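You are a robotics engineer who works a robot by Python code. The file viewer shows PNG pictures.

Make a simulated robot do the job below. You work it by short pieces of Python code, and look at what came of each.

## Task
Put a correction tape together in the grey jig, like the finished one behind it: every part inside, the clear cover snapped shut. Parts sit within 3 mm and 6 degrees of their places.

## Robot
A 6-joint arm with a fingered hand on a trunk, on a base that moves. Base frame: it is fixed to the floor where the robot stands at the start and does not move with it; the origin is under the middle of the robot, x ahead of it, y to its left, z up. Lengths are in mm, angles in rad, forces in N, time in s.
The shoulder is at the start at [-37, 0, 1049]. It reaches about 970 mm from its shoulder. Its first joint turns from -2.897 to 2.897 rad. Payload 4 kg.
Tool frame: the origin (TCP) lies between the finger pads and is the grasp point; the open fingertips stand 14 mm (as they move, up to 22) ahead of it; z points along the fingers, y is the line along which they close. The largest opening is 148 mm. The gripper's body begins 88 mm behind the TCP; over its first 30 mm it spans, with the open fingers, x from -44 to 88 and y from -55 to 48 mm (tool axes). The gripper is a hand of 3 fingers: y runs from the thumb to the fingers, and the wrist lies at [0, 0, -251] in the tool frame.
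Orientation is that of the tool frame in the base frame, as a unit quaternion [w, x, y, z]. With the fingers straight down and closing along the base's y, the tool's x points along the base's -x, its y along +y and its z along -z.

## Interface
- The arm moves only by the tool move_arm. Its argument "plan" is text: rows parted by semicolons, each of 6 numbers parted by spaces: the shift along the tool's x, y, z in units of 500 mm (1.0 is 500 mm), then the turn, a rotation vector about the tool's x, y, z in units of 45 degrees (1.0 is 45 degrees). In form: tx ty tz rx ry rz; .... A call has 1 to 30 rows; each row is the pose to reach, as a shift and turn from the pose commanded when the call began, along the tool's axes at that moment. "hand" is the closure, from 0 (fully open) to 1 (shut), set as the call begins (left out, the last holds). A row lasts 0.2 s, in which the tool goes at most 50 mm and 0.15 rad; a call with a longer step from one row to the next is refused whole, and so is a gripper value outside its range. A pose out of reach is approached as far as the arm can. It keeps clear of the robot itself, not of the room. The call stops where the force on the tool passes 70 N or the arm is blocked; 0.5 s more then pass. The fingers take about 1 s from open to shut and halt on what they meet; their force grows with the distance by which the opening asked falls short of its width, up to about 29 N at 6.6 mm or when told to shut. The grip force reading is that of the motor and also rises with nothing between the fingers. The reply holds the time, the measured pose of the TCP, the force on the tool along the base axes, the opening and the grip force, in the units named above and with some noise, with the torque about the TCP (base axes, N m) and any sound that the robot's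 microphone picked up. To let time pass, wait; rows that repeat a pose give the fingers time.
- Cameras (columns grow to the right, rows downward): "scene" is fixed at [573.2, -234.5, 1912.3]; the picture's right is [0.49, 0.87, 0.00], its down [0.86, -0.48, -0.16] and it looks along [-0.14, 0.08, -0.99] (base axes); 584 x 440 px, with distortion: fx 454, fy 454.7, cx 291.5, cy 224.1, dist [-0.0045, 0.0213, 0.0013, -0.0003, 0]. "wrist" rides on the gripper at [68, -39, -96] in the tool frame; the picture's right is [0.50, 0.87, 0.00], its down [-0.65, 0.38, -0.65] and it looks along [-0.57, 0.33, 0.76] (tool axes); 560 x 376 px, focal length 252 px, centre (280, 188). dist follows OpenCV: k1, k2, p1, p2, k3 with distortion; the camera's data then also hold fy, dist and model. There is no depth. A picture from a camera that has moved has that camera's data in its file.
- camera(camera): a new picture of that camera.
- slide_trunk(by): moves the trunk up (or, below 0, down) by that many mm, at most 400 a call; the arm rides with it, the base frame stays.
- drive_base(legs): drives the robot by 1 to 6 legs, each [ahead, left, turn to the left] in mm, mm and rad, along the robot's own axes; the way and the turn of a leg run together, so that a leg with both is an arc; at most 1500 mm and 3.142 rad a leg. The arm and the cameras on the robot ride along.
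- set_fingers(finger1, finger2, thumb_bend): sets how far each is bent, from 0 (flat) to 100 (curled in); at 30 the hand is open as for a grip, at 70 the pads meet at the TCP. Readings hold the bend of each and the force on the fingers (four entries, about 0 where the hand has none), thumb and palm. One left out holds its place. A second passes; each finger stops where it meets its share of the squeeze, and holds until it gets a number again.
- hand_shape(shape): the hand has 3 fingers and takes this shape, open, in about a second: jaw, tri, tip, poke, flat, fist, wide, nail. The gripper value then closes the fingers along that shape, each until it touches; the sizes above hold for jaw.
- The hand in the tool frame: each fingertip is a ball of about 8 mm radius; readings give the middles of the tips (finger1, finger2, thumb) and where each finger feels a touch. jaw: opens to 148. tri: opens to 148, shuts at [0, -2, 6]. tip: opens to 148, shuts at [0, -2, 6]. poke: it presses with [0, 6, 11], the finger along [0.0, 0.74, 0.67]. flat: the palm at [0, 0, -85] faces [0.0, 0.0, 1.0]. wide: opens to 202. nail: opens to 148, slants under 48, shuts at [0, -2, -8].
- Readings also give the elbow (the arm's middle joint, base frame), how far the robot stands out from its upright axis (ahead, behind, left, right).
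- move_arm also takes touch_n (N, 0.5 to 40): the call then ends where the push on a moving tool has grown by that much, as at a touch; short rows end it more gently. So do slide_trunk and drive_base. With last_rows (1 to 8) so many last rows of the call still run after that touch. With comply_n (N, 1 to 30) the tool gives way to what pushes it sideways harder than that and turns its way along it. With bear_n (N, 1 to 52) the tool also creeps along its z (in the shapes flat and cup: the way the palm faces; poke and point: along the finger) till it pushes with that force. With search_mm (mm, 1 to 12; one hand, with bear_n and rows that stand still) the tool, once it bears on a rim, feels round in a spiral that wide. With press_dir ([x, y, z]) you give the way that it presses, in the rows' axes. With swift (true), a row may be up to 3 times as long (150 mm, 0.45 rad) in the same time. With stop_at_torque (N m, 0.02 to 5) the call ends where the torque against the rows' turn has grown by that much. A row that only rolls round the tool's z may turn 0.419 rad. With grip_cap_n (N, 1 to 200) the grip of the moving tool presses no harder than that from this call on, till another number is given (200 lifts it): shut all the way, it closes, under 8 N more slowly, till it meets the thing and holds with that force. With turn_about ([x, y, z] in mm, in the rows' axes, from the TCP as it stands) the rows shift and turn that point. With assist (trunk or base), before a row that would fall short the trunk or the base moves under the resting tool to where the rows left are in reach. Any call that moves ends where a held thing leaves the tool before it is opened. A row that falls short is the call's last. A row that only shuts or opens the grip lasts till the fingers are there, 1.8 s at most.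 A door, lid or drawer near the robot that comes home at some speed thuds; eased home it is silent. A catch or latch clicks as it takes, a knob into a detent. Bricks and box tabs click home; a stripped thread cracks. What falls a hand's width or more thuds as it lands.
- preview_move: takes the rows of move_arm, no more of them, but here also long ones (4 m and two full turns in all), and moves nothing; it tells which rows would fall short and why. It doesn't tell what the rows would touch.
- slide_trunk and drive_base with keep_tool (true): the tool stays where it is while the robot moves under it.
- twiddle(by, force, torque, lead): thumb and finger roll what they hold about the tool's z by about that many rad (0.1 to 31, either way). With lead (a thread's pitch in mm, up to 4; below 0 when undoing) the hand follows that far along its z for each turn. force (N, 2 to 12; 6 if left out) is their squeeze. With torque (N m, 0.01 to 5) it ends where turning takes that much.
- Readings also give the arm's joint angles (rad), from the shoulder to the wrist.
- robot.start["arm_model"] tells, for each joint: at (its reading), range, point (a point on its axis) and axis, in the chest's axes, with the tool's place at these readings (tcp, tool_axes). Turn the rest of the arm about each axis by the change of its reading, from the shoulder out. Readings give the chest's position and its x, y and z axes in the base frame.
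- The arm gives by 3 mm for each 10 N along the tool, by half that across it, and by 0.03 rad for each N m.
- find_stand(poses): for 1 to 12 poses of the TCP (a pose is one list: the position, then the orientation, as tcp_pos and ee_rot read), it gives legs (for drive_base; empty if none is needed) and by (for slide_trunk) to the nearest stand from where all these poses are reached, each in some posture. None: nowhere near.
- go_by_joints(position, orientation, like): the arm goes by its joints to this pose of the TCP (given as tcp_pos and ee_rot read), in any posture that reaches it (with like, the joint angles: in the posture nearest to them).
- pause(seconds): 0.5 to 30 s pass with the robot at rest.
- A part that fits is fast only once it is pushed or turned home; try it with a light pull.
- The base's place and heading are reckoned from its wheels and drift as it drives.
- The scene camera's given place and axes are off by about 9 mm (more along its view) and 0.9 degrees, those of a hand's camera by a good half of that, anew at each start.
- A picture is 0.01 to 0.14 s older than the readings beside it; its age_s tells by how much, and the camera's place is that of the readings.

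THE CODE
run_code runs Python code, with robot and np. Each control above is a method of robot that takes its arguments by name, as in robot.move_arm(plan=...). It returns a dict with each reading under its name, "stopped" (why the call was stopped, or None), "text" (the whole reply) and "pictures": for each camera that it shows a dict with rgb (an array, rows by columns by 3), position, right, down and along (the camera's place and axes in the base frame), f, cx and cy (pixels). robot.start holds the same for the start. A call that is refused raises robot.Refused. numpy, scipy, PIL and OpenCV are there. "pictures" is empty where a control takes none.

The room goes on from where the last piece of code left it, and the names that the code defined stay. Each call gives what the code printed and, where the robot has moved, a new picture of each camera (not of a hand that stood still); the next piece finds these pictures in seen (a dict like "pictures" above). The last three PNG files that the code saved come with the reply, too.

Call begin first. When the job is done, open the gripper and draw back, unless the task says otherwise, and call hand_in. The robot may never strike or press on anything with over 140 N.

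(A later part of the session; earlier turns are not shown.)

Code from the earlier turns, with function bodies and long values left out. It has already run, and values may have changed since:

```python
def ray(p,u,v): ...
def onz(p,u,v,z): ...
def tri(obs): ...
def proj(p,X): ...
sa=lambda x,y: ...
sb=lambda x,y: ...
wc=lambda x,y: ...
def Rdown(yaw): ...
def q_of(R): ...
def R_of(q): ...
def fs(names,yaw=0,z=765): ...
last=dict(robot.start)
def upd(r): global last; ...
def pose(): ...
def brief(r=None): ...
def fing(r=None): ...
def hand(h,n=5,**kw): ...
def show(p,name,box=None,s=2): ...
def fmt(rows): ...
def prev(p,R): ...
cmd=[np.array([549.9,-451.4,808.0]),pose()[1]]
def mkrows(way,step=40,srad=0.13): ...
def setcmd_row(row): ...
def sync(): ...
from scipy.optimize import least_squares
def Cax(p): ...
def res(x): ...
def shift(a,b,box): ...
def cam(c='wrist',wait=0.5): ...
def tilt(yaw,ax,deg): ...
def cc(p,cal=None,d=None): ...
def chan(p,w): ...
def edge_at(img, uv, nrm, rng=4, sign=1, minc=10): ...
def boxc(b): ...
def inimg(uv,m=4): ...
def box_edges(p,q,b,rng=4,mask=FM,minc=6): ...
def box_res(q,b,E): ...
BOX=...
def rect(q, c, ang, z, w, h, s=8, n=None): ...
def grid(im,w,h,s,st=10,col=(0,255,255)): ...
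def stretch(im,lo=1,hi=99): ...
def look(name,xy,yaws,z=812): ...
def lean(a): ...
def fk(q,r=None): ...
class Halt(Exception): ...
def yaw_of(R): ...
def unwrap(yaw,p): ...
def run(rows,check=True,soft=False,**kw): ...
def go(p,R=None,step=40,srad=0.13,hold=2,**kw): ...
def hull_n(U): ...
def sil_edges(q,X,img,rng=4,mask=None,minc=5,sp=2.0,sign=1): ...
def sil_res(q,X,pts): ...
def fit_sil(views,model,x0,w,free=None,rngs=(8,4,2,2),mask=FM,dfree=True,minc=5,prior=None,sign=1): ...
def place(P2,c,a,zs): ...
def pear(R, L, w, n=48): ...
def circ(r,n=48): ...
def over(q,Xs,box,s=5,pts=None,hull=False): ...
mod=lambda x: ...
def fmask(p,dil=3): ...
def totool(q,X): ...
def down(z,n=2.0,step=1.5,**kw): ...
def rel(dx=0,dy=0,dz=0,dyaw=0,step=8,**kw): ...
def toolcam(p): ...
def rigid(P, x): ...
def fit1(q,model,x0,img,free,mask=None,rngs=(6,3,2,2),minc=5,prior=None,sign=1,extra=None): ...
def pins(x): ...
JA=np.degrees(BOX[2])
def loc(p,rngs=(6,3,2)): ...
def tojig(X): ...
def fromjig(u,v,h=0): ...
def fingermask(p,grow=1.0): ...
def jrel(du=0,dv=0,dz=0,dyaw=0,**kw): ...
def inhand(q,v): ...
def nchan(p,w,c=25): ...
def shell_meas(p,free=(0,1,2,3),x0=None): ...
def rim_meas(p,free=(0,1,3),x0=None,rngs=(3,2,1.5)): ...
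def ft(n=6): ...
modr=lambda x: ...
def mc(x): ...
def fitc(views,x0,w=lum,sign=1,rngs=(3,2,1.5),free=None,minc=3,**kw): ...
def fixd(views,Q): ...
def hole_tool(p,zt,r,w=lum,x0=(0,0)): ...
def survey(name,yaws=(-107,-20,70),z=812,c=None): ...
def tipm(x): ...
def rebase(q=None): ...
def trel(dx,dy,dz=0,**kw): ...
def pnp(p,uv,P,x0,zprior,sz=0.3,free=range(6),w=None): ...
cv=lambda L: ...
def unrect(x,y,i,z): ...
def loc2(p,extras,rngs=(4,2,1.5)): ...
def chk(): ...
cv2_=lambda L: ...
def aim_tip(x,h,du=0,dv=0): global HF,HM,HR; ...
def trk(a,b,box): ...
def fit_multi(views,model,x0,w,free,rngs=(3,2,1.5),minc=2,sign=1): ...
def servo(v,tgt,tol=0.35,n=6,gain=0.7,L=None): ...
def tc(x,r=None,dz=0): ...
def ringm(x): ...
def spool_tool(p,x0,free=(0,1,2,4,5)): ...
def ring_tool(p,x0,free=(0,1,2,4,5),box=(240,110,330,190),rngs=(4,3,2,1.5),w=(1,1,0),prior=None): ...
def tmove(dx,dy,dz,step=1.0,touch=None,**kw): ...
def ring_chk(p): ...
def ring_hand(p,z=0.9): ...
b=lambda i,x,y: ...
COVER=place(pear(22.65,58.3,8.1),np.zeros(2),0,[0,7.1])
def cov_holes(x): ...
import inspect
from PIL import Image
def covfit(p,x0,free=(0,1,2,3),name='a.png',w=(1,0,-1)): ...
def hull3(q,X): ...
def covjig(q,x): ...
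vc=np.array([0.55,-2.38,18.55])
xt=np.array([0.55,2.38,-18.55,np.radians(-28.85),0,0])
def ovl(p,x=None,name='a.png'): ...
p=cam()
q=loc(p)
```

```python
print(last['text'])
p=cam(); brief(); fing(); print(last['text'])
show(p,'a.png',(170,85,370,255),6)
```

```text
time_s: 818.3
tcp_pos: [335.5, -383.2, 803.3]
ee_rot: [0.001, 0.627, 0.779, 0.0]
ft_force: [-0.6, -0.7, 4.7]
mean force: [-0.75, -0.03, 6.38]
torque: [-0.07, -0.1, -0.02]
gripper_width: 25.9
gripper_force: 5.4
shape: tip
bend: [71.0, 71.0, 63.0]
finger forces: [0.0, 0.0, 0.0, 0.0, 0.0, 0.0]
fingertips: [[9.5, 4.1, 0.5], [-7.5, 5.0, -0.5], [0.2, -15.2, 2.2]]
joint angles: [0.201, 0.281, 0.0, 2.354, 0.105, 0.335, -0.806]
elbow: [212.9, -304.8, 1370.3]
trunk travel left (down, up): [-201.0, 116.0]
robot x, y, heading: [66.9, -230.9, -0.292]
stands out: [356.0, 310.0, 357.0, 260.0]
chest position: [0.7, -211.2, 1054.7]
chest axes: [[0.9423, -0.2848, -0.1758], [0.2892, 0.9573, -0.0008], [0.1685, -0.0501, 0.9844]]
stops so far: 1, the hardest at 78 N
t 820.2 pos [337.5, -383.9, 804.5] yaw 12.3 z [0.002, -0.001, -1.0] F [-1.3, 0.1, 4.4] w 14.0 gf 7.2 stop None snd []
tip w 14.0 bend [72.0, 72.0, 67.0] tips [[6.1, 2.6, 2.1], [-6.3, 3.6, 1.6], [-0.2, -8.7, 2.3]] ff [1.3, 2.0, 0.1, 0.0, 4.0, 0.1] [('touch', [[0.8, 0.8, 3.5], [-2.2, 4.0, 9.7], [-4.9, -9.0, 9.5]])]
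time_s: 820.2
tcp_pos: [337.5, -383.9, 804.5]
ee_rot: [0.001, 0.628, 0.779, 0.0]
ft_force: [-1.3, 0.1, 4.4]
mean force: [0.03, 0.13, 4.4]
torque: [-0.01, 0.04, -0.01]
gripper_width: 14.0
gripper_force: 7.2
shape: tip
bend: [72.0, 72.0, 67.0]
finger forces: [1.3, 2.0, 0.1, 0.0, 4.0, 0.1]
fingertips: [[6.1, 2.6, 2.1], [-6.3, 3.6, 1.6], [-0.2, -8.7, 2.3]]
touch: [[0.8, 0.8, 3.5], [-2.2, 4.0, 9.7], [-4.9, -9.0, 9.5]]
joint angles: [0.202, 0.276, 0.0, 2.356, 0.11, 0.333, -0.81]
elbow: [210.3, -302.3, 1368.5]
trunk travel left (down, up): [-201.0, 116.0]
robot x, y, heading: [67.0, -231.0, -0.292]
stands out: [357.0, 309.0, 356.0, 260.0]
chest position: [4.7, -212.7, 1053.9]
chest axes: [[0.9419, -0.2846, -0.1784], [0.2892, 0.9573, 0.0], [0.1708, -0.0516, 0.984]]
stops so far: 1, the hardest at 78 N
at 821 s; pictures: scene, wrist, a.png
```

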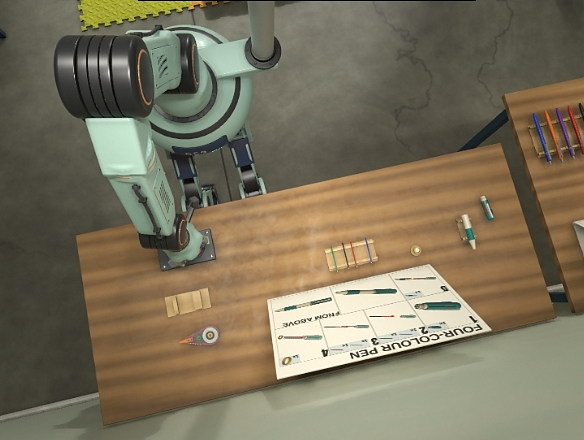

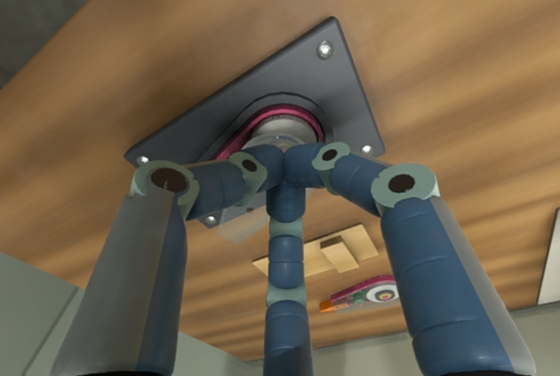

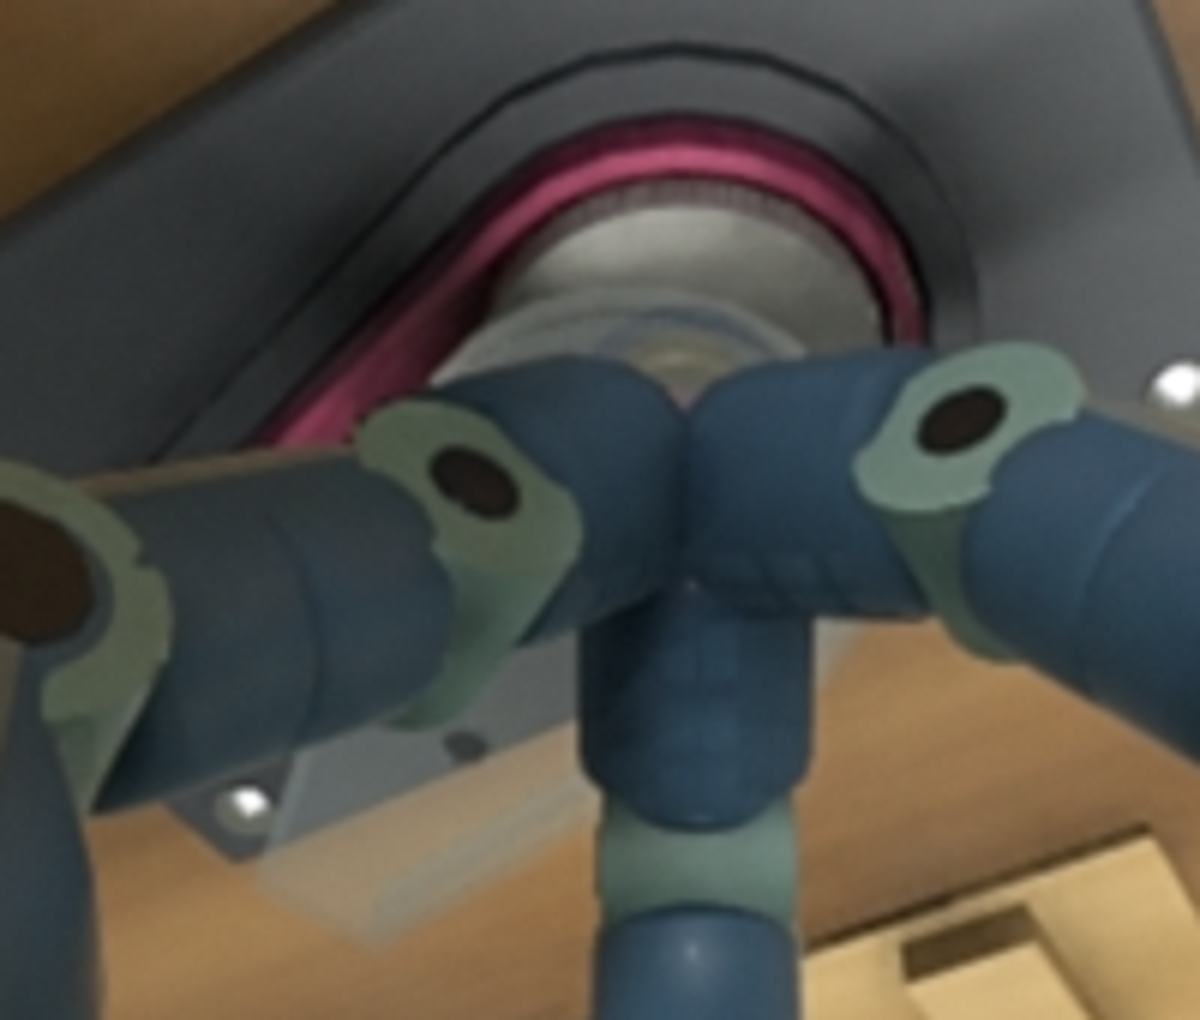

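```python
q=loc(p); print(q['T'], tojig(q['T']))
Pm=np.array([[-28,0,7.1],[-58.3,8.15,7.1],[-58.3,-8.15,7.1]])
def cv(x): return rigid(COVER,x)
im=p['rgb'].astype(float); 
a=np.clip((im[120:255,200:330]-40)*1.9,0,255).astype(np.uint8)
Image.fromarray(a).resize((130*9,135*9),Image.BICUBIC).save('a.png')
sc=cam('scene',wait=0); show(sc,'b.png',(150,215,230,290),12)
```

```text
loc d [ 0.34 -0.54  0.22] [-0.01  0.    0.09] n [6, 80, 44, 18] med 0.05 sd [0.11 0.12 0.13]
[ 337.47 -384.45  804.6 ] [ 0.54 -1.77 34.5 ]
at 821 s; pictures: a.png, b.png
```

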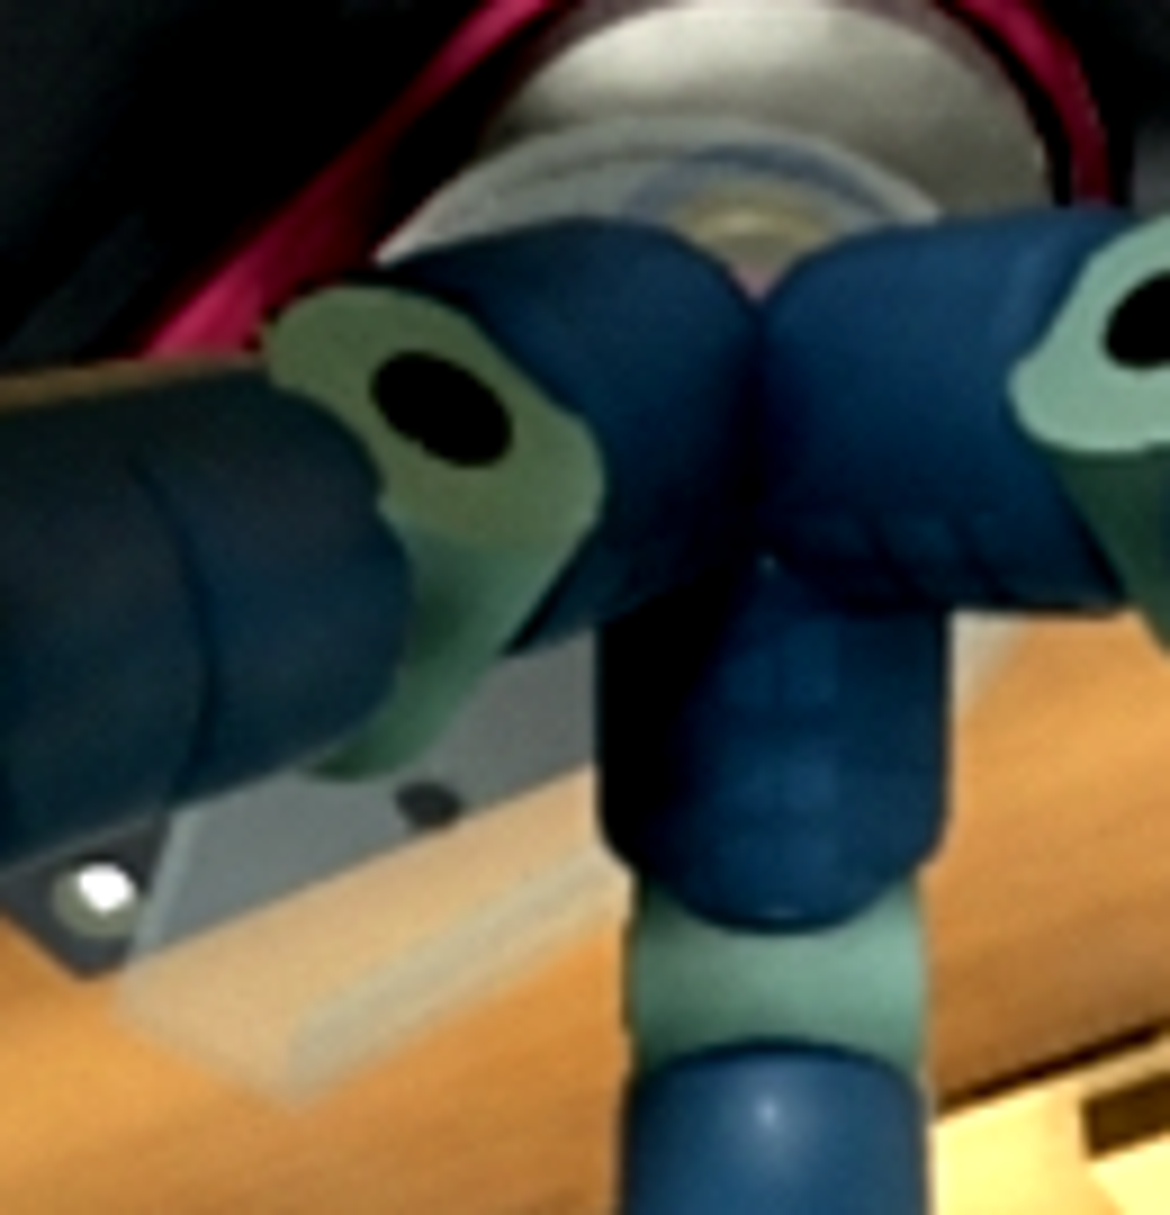

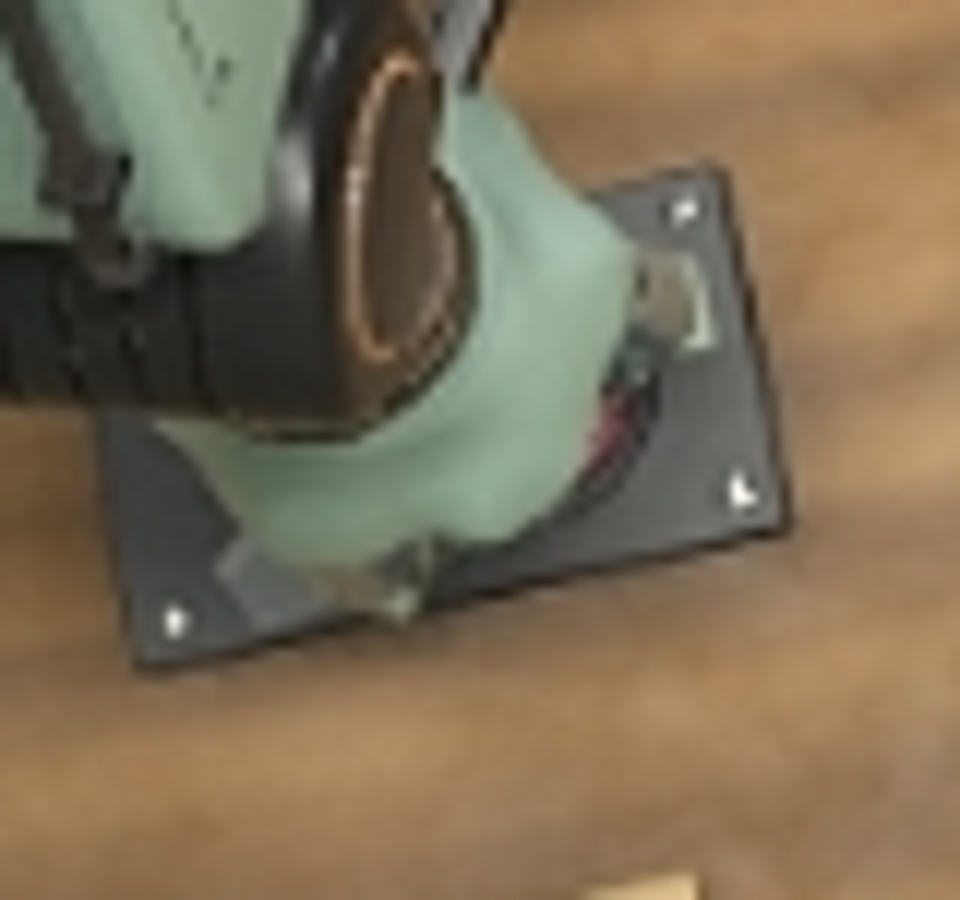

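```python
def px(a): return np.array(a,float)/9+[200,120]-0.5
E=px([(690,115),(378,255),(940,210),(540,145),(830,140),(1025,620),(960,705),(615,915),(295,1112),(450,1018),(118,1005),(140,910),(205,1060)])
hs=px([(428,803)])
def f(x):
    X=rigid(COVER,x); h=proj(q,rigid(np.array([[-28,0,6.5],[-58.3,8.15,7.1],[-58.3,-8.15,7.1]]),x))
    return np.r_[sil_res(q,X,E),(h[0]-hs[0])*2]
for t0 in [(0,0),(0.2,0),(-0.2,0),(0,0.2),(0,-0.2)]:
    c=fromjig(-8,-10); s=least_squares(f,[c[0],c[1],783,np.radians(JA+20) if JA>3.2 else JA+0.35,*t0],x_scale='jac')
    x=s.x; P=rigid(np.array([[0,0,0],[-28,0,0],[-58.3,0,0],[22.6,0,0],[0,22.6,0],[0,-22.6,0]]),x)
    print(round(s.cost,2),np.degrees(x[3:]),[ (tojig(v)+[0,0,BOX[5]]).round(1).tolist() for v in P])
xs_=x
Image.fromarray(over(q,cov_holes(x)+[rigid(COVER[:50],x),rigid(COVER[50:],x)],(170,85,370,255),6)).save('a.png')
```

```text
1.74 [96.48 -3.74 -3.02] [[-8.7, -6.7, 786.1], [-34.4, -17.7, 788.0], [-62.2, -29.6, 790.2], [12.0, 2.2, 784.5], [-17.7, 14.0, 785.0], [0.2, -27.4, 787.1]]
1.74 [96.48 -3.74 -3.02] [[-8.7, -6.7, 786.1], [-34.4, -17.7, 788.0], [-62.2, -29.6, 790.2], [12.0, 2.2, 784.5], [-17.7, 14.0, 785.0], [0.2, -27.4, 787.1]]
1.74 [96.48 -3.74 -3.02] [[-8.7, -6.7, 786.1], [-34.4, -17.7, 788.0], [-62.2, -29.6, 790.2], [12.0, 2.2, 784.5], [-17.7, 14.0, 785.0], [0.2, -27.4, 787.1]]
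1.74 [96.48 -3.74 -3.02] [[-8.7, -6.7, 786.1], [-34.4, -17.7, 788.0], [-62.2, -29.6, 790.2], [12.0, 2.2, 784.5], [-17.7, 14.0, 785.0], [0.2, -27.4, 787.1]]
1.74 [96.48 -3.74 -3.02] [[-8.7, -6.7, 786.1], [-34.4, -17.7, 788.0], [-62.2, -29.6, 790.2], [12.0, 2.2, 784.5], [-17.7, 14.0, 785.0], [0.2, -27.4, 787.1]]
at 821 s; pictures: a.png
```

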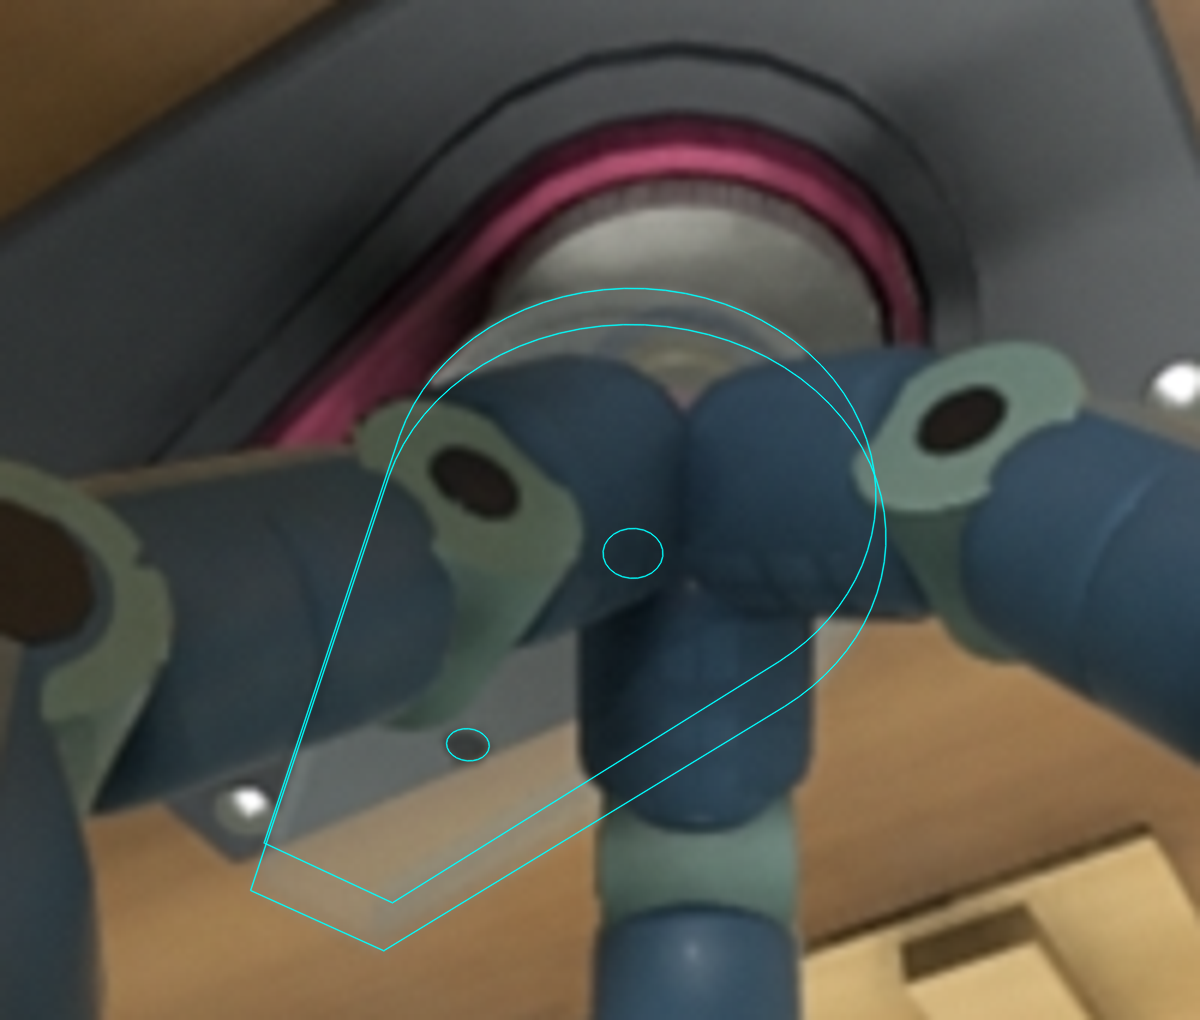

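```python
print(cmd[0]); 
try: rel(dz=6,step=0.6)
except Halt as e: print('HALT',e)
p=cam(); brief(); fing(); show(p,'a.png',(170,85,370,255),6)
```

```text
[ 337.84 -385.72  799.8 ]
HALT time_s: 822.3
tcp_pos: [337.3, -384.5, 806.1]
ee_rot: [0.0, 0.628, 0.779, 0.001]
ft_force: [-0.1, -0.2, -0.9]
torque: [-0.01, -0.02, -0.01]
gripper_width: 7.0
gripper_force: 6.7
shape: tip
bend: [72.0, 72.0, 68.0]
finger forces: [0.1, 0.0, 0.0, 0.0, 0.0, 0.0]
fingertips: [[5.6, 2.5, 2.4], [-5.5, 3.0, 2.7], [0.0, -6.8, 3.0]]
joint angles: [0.202, 0.271, 0.0, 2.356, 0.11, 0.34, -0.812]
elbow: [207.5, -302.9, 1369.4]
joints allow a turn about the tool's z of: [3.84, -2.094]
trunk travel left (down, up): [-201.0, 116.0]
robot x, y, heading: [67.1, -231.1, -0.292]
stands out: [357.0, 308.0, 356.0, 260.0]
chest position: [5.0, -212.8, 1053.9]
chest axes: [[0.9418, -0.2846, -0.1787], [0.2892, 0.9573, 0.0], [0.1711, -0.0517, 0.9839]]
stops so far: 1, the hardest at 78 N
stopped in row 6: the held thing left the tool; the commanded pose is now the measured one
t 823.0 pos [337.4, -384.8, 809.5] yaw 12.3 z [0.003, 0.0, -1.0] F [0.1, -0.6, 5.5] w 0.0 gf 6.9 stop None snd []
tip w 0.0 bend [70.0, 71.0, 70.0] tips [[6.4, 3.1, 5.9], [-4.8, 3.6, 6.8], [0.0, -6.9, 5.7]] ff [0.1, 4.5, 0.1, 0.0, 5.2, 0.1] [('touch', [None, [-2.0, 3.9, 10.7], [2.6, -5.3, 12.5]])]
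at 823 s; pictures: scene, wrist, a.png
```

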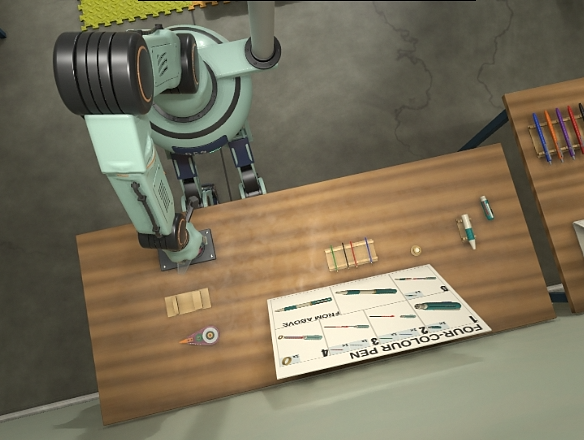

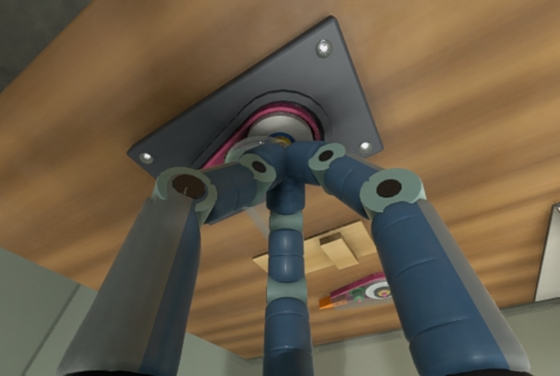

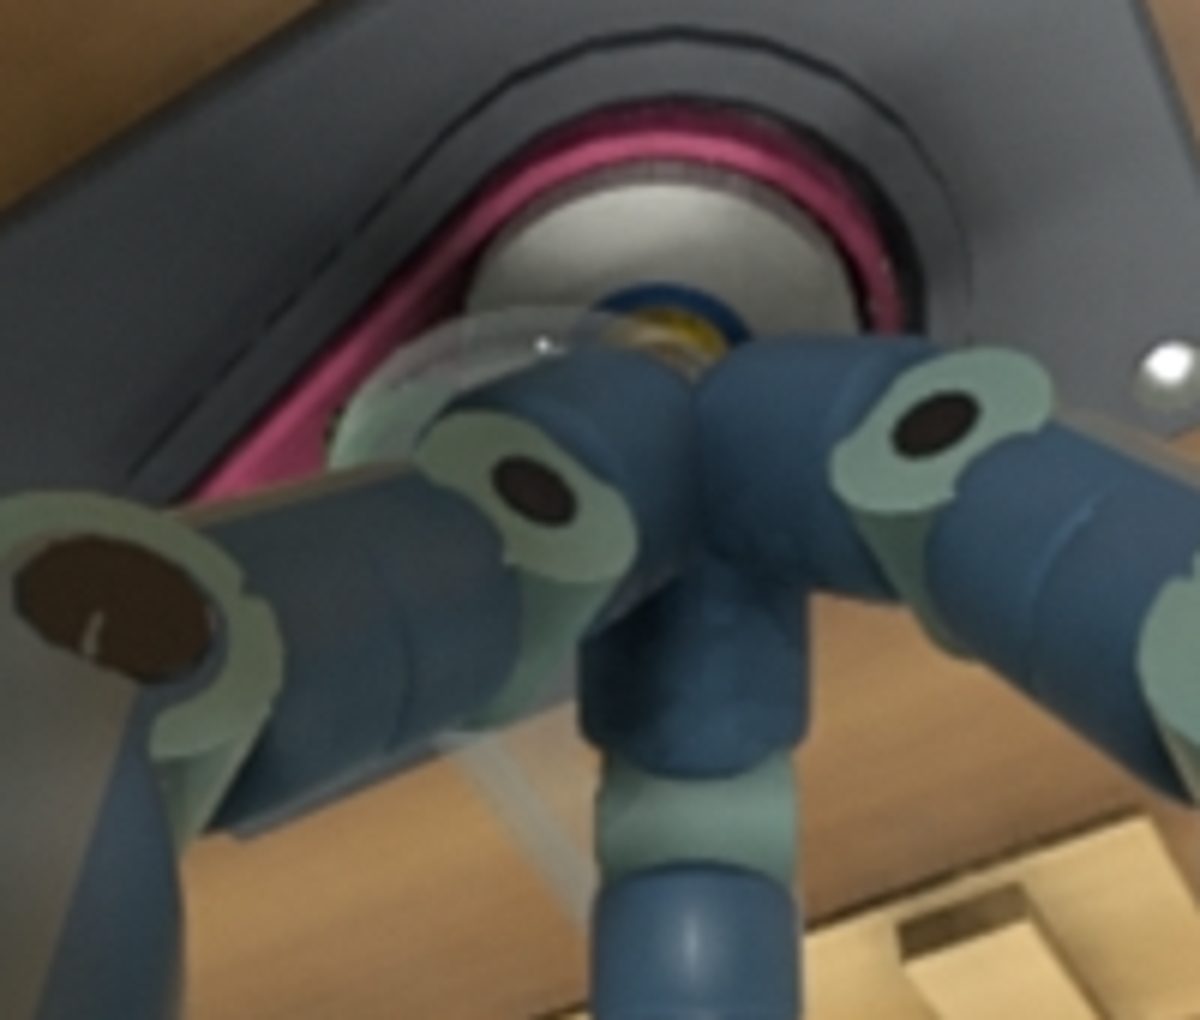

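```python
p=cam(); brief(); fing(); print(cmd[0])
for i in range(3):
    try: rel(dz=5,step=0.7)
    except Halt as e: print('HALT',str(e)[-120:])
    p=cam(); brief(); fing()
show(p,'a.png',(170,85,370,255),6)
```

```text
t 823.5 pos [337.8, -383.6, 806.1] yaw 12.3 z [0.003, 0.0, -1.0] F [0.2, 0.1, 5.3] w 0.0 gf 6.9 stop None snd []
tip w 0.0 bend [71.0, 71.0, 70.0] tips [[4.8, 3.3, 5.9], [-3.7, 3.1, 4.6], [0.4, -5.0, 4.8]] ff [0.1, 0.0, 0.0, 0.0, 0.0, 0.0] []
[ 337.3 -384.5  806.1]
t 826.5 pos [337.0, -385.2, 809.7] yaw 12.3 z [0.003, 0.0, -1.0] F [-0.1, 0.4, -0.4] w 0.0 gf 7.6 stop None snd []
tip w 0.0 bend [71.0, 71.0, 70.0] tips [[5.7, 1.5, 6.1], [-4.1, 2.3, 5.5], [0.0, -6.3, 6.2]] ff [0.1, 0.0, 0.1, 0.0, 0.0, 0.1] []
t 829.7 pos [337.4, -383.7, 816.2] yaw 12.3 z [0.003, 0.0, -1.0] F [0.0, 0.3, -0.5] w 0.0 gf 6.4 stop None snd []
tip w 0.0 bend [71.0, 72.0, 70.0] tips [[5.7, 1.5, 6.1], [-3.1, 1.8, 4.6], [0.0, -6.3, 6.2]] ff [0.0, 0.1, 0.0, 0.0, 0.0, 0.0] []
t 832.3 pos [337.2, -384.5, 821.8] yaw 12.3 z [0.003, 0.0, -1.0] F [-1.0, 0.0, 0.5] w 0.0 gf 6.8 stop None snd []
tip w 0.0 bend [71.0, 72.0, 70.0] tips [[5.7, 1.5, 6.1], [-3.1, 1.8, 4.6], [0.0, -6.3, 6.2]] ff [0.0, 0.0, 0.0, 0.1, 0.1, 0.0] []
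at 832 s; pictures: scene, wrist, a.png
```

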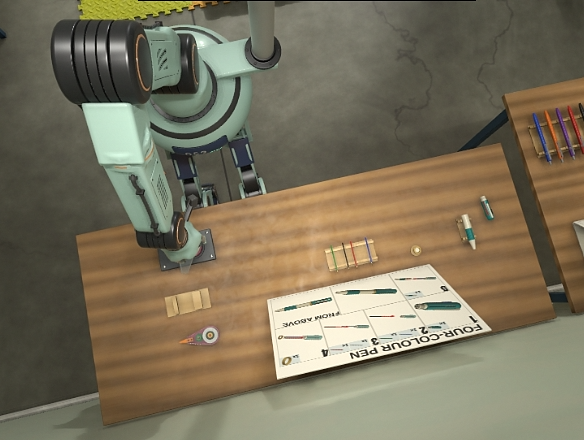

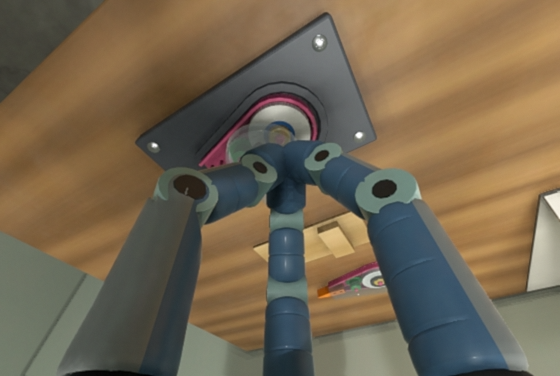

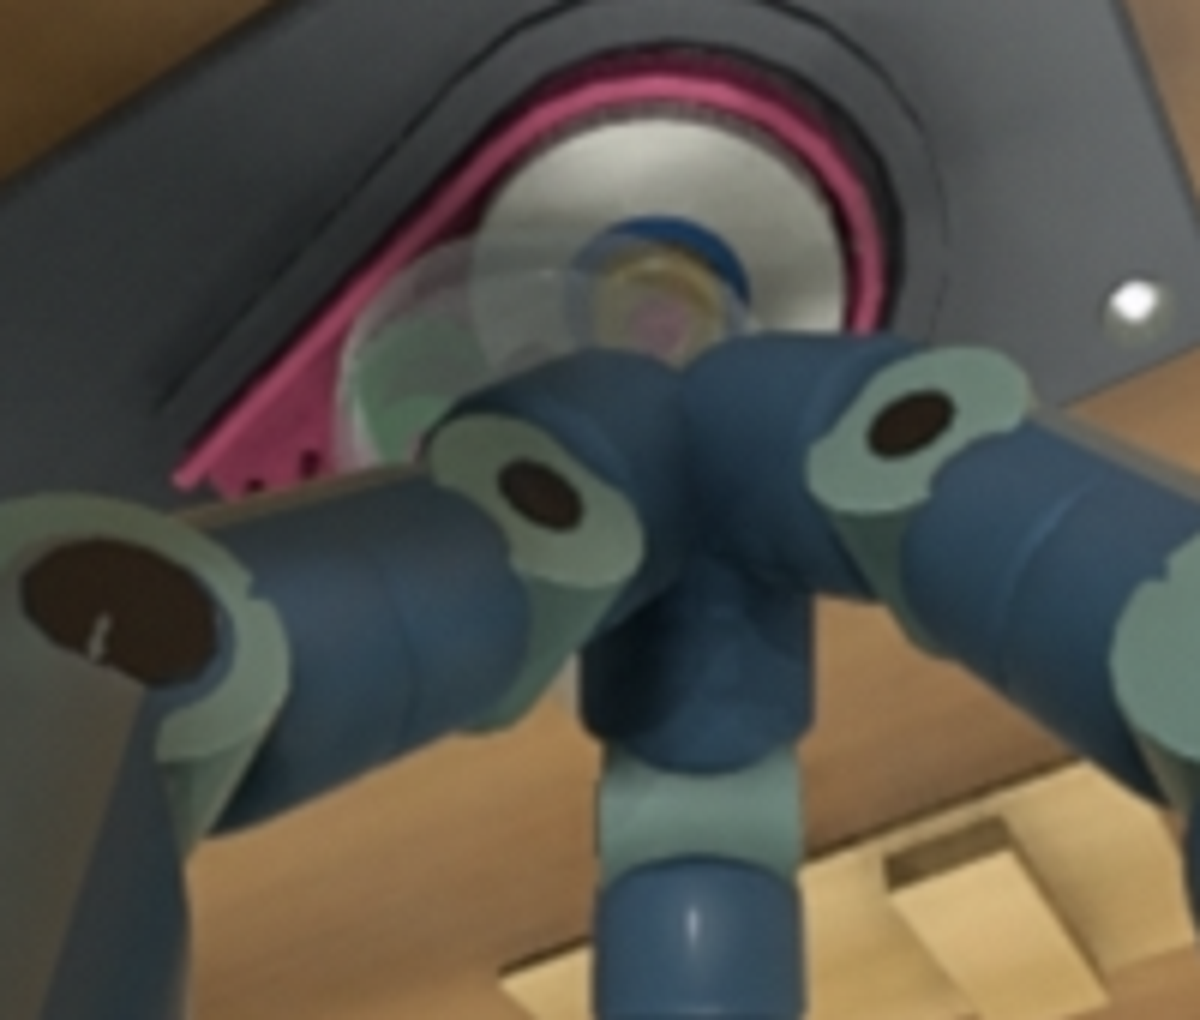

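```python
rel(dz=12,step=4)
Q=survey('mis',yaws=(12,-60,-107,80),z=826)
rebase(Q[-1])
ims=[rect(q,fromjig(-20,-10),np.radians(JA) if JA>3.2 else JA,780,150,110,5) for q in Q]
Image.fromarray(np.vstack([np.hstack(ims[:2]),np.hstack(ims[2:])])).save('a.png')
Image.fromarray(np.vstack([np.hstack([q['rgb'] for q in Q[:2]]),np.hstack([q['rgb'] for q in Q[2:]])])).resize((1680,1128),Image.LANCZOS).save('b.png')
```

```text
loc d [-0.23 -0.92 -0.26] [-0.03 -0.01  0.08] n [33, 67, 39, 60] med 0.06 sd [0.14 0.22 0.12]
  loc d [0.31 0.17 0.3 ] [ 0.03 -0.01  0.11] n [53, 30, 68, 6] med 0.05 sd [0.13 0.17 0.09]
  loc d [ 0.2  -0.47 -0.28] [ 0.13  0.02 -0.05] n [61, 40, 48, 34] med 0.05 sd [0.15 0.27 0.12]
  loc d [0.58 0.41 0.  ] [-0.03  0.   -0.02] n [58, 37, 62, 33] med 0.05 sd [0.12 0.17 0.1 ]
at 849 s; pictures: scene, wrist, a.png, b.png
```

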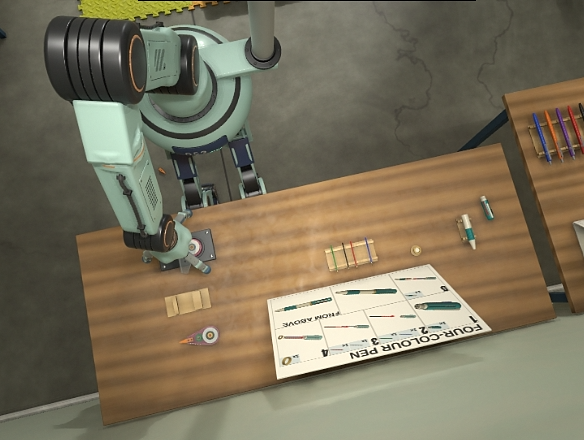

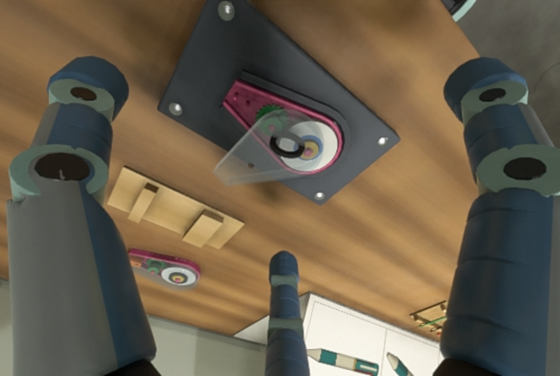

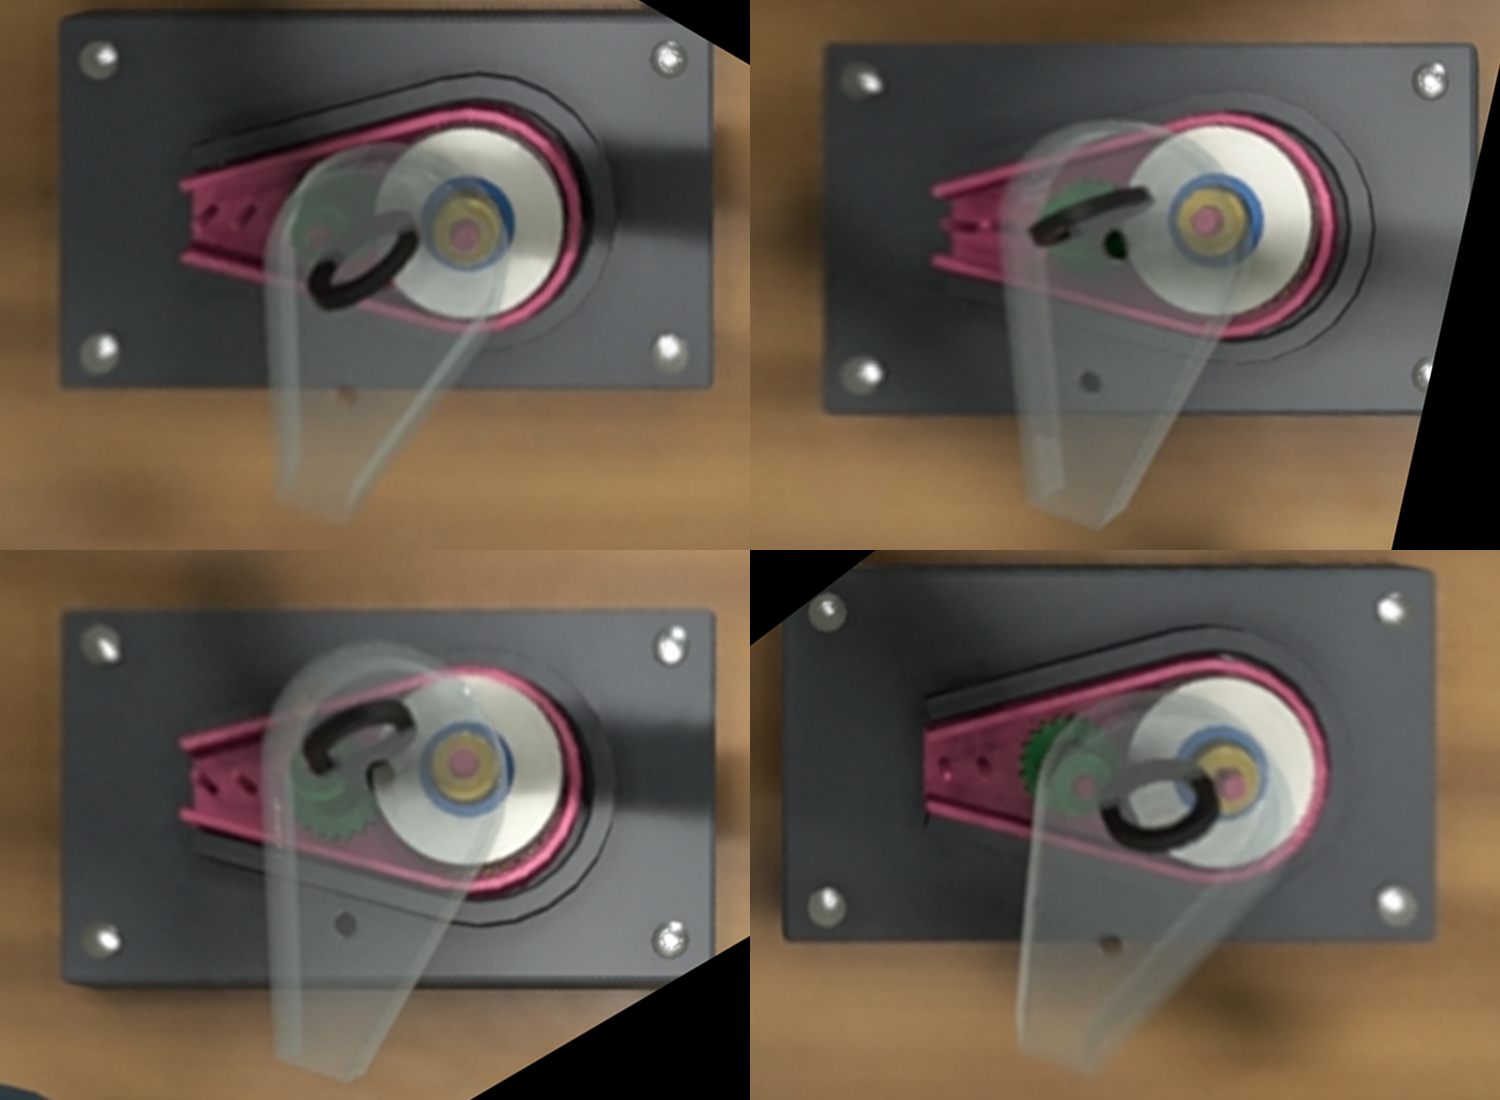

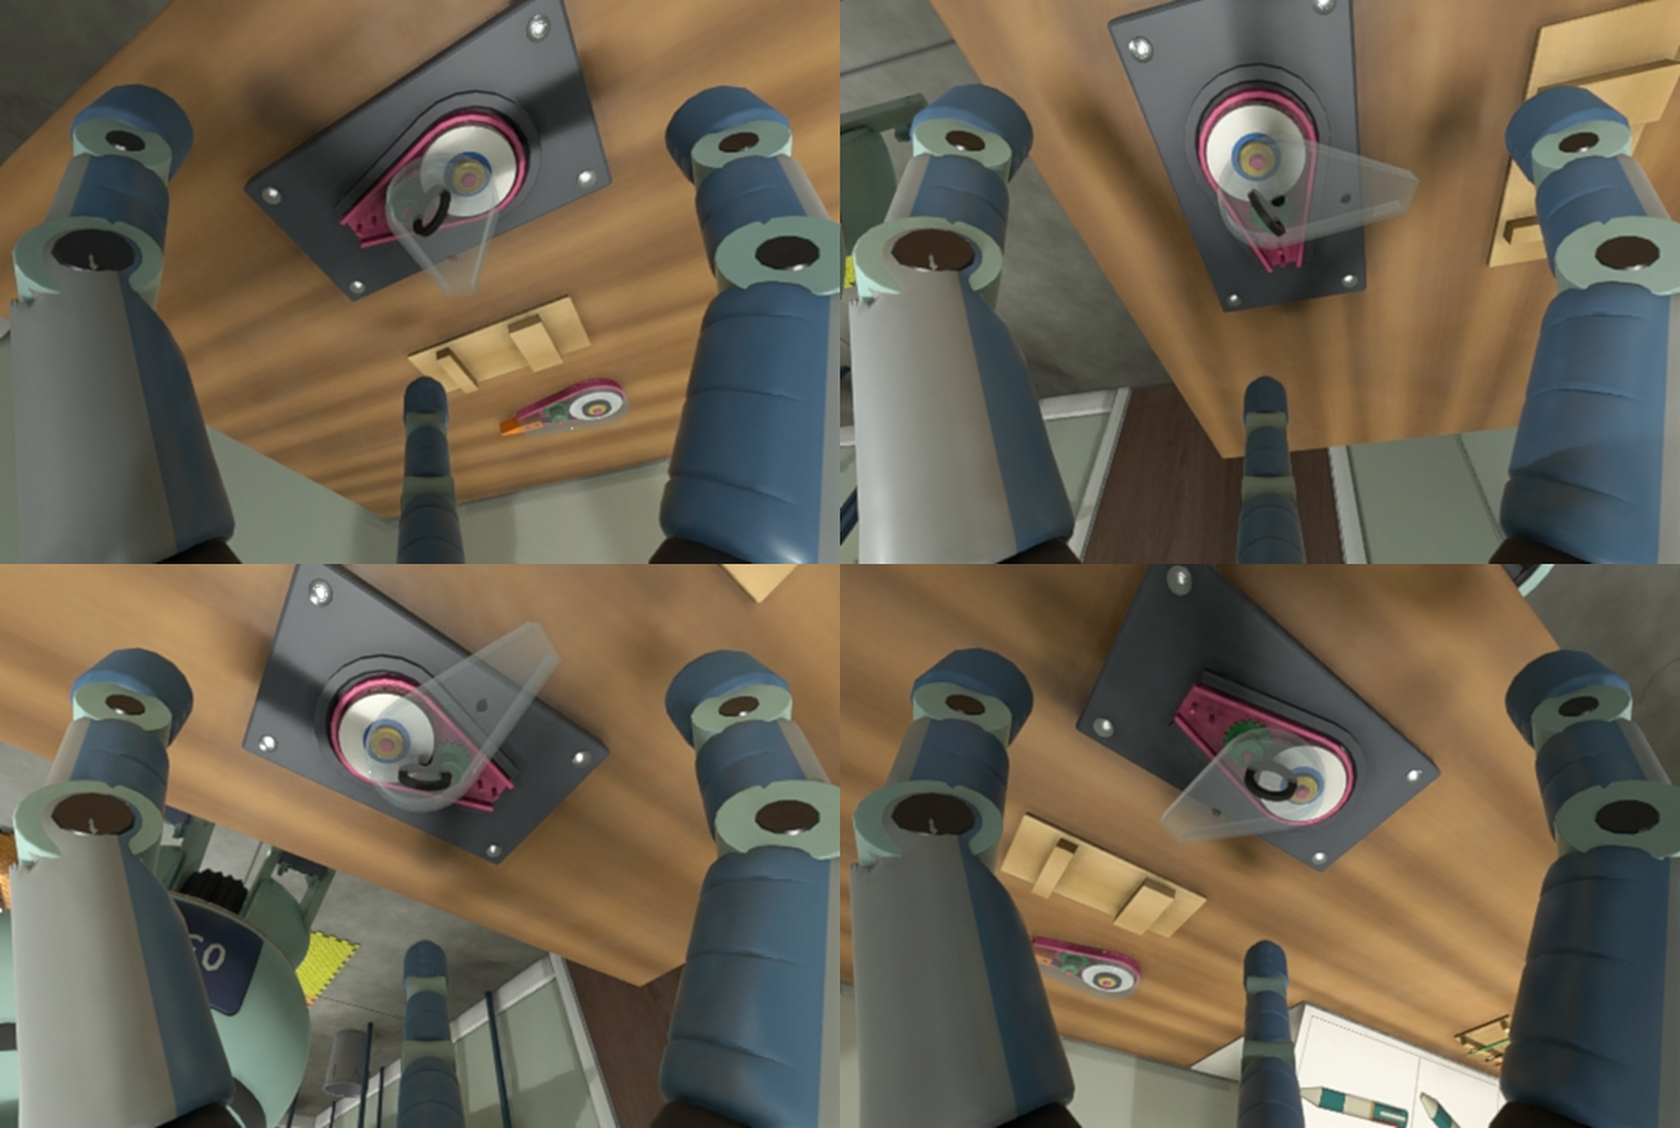

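```python
import time
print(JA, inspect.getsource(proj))
JAr=np.radians(JA) if JA>3.2 else JA
# hand-picked points from the rectified views (z=780 plane, 5 px/mm, centre jig(-20,-10))
def unrect(i,pt):
    x=pt[0]-750*(i%2); y=pt[1]-550*(i//2)
    X=fromjig(-20+(x/5-75),-10+(55-y/5)); X[2]=780; return X
def tri(pts):
    A=np.zeros((3,3)); b=np.zeros(3)
    for i,pt in pts.items():
        o=Q[i]['position']; d=unrect(i,pt)-o; d/=np.linalg.norm(d); M=np.eye(3)-np.outer(d,d); A+=M; b+=M@o
    return np.linalg.solve(A,b)
J=lambda X:(tojig(X)+[0,0,BOX[5]]).round(1)
sm=tri({0:(347,394),1:(1090,381),2:(346,924),3:(1111,944)}); bg=tri({1:(1116,244),2:(380,775)})
print('small',J(sm),'big',J(bg),np.linalg.norm(sm-bg))
d=bg-sm; x0=np.r_[bg-[0,0,6.5],np.arctan2(d[1],d[0]),0,0]
# tilt
ax=np.cross([0,0,1],[d[0],d[1],0]); ax/=np.linalg.norm(ax); x0[4:6]=-(ax*np.arcsin(d[2]/np.linalg.norm(d)))[:2]
ims=[over(q,cov_holes(x0)+[rigid(COVER[:50],x0),rigid(COVER[50:],x0)],(190,50,390,210),4) for q in Q]
Image.fromarray(np.vstack([np.hstack(ims[:2]),np.hstack(ims[2:])])).save('a.png')
sc=cam('scene',wait=0); show(sc,'b.png',(110,120,250,230),8)
```

```text
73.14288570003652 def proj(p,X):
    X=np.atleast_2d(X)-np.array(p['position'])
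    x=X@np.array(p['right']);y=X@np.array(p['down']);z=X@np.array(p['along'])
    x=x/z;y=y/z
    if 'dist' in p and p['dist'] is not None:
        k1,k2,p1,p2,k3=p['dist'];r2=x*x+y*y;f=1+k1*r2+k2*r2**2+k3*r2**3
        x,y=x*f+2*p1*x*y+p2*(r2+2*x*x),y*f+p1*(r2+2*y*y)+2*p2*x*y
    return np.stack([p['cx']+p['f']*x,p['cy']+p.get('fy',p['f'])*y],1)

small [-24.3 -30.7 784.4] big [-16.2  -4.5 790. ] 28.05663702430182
at 849 s; pictures: a.png, b.png
```

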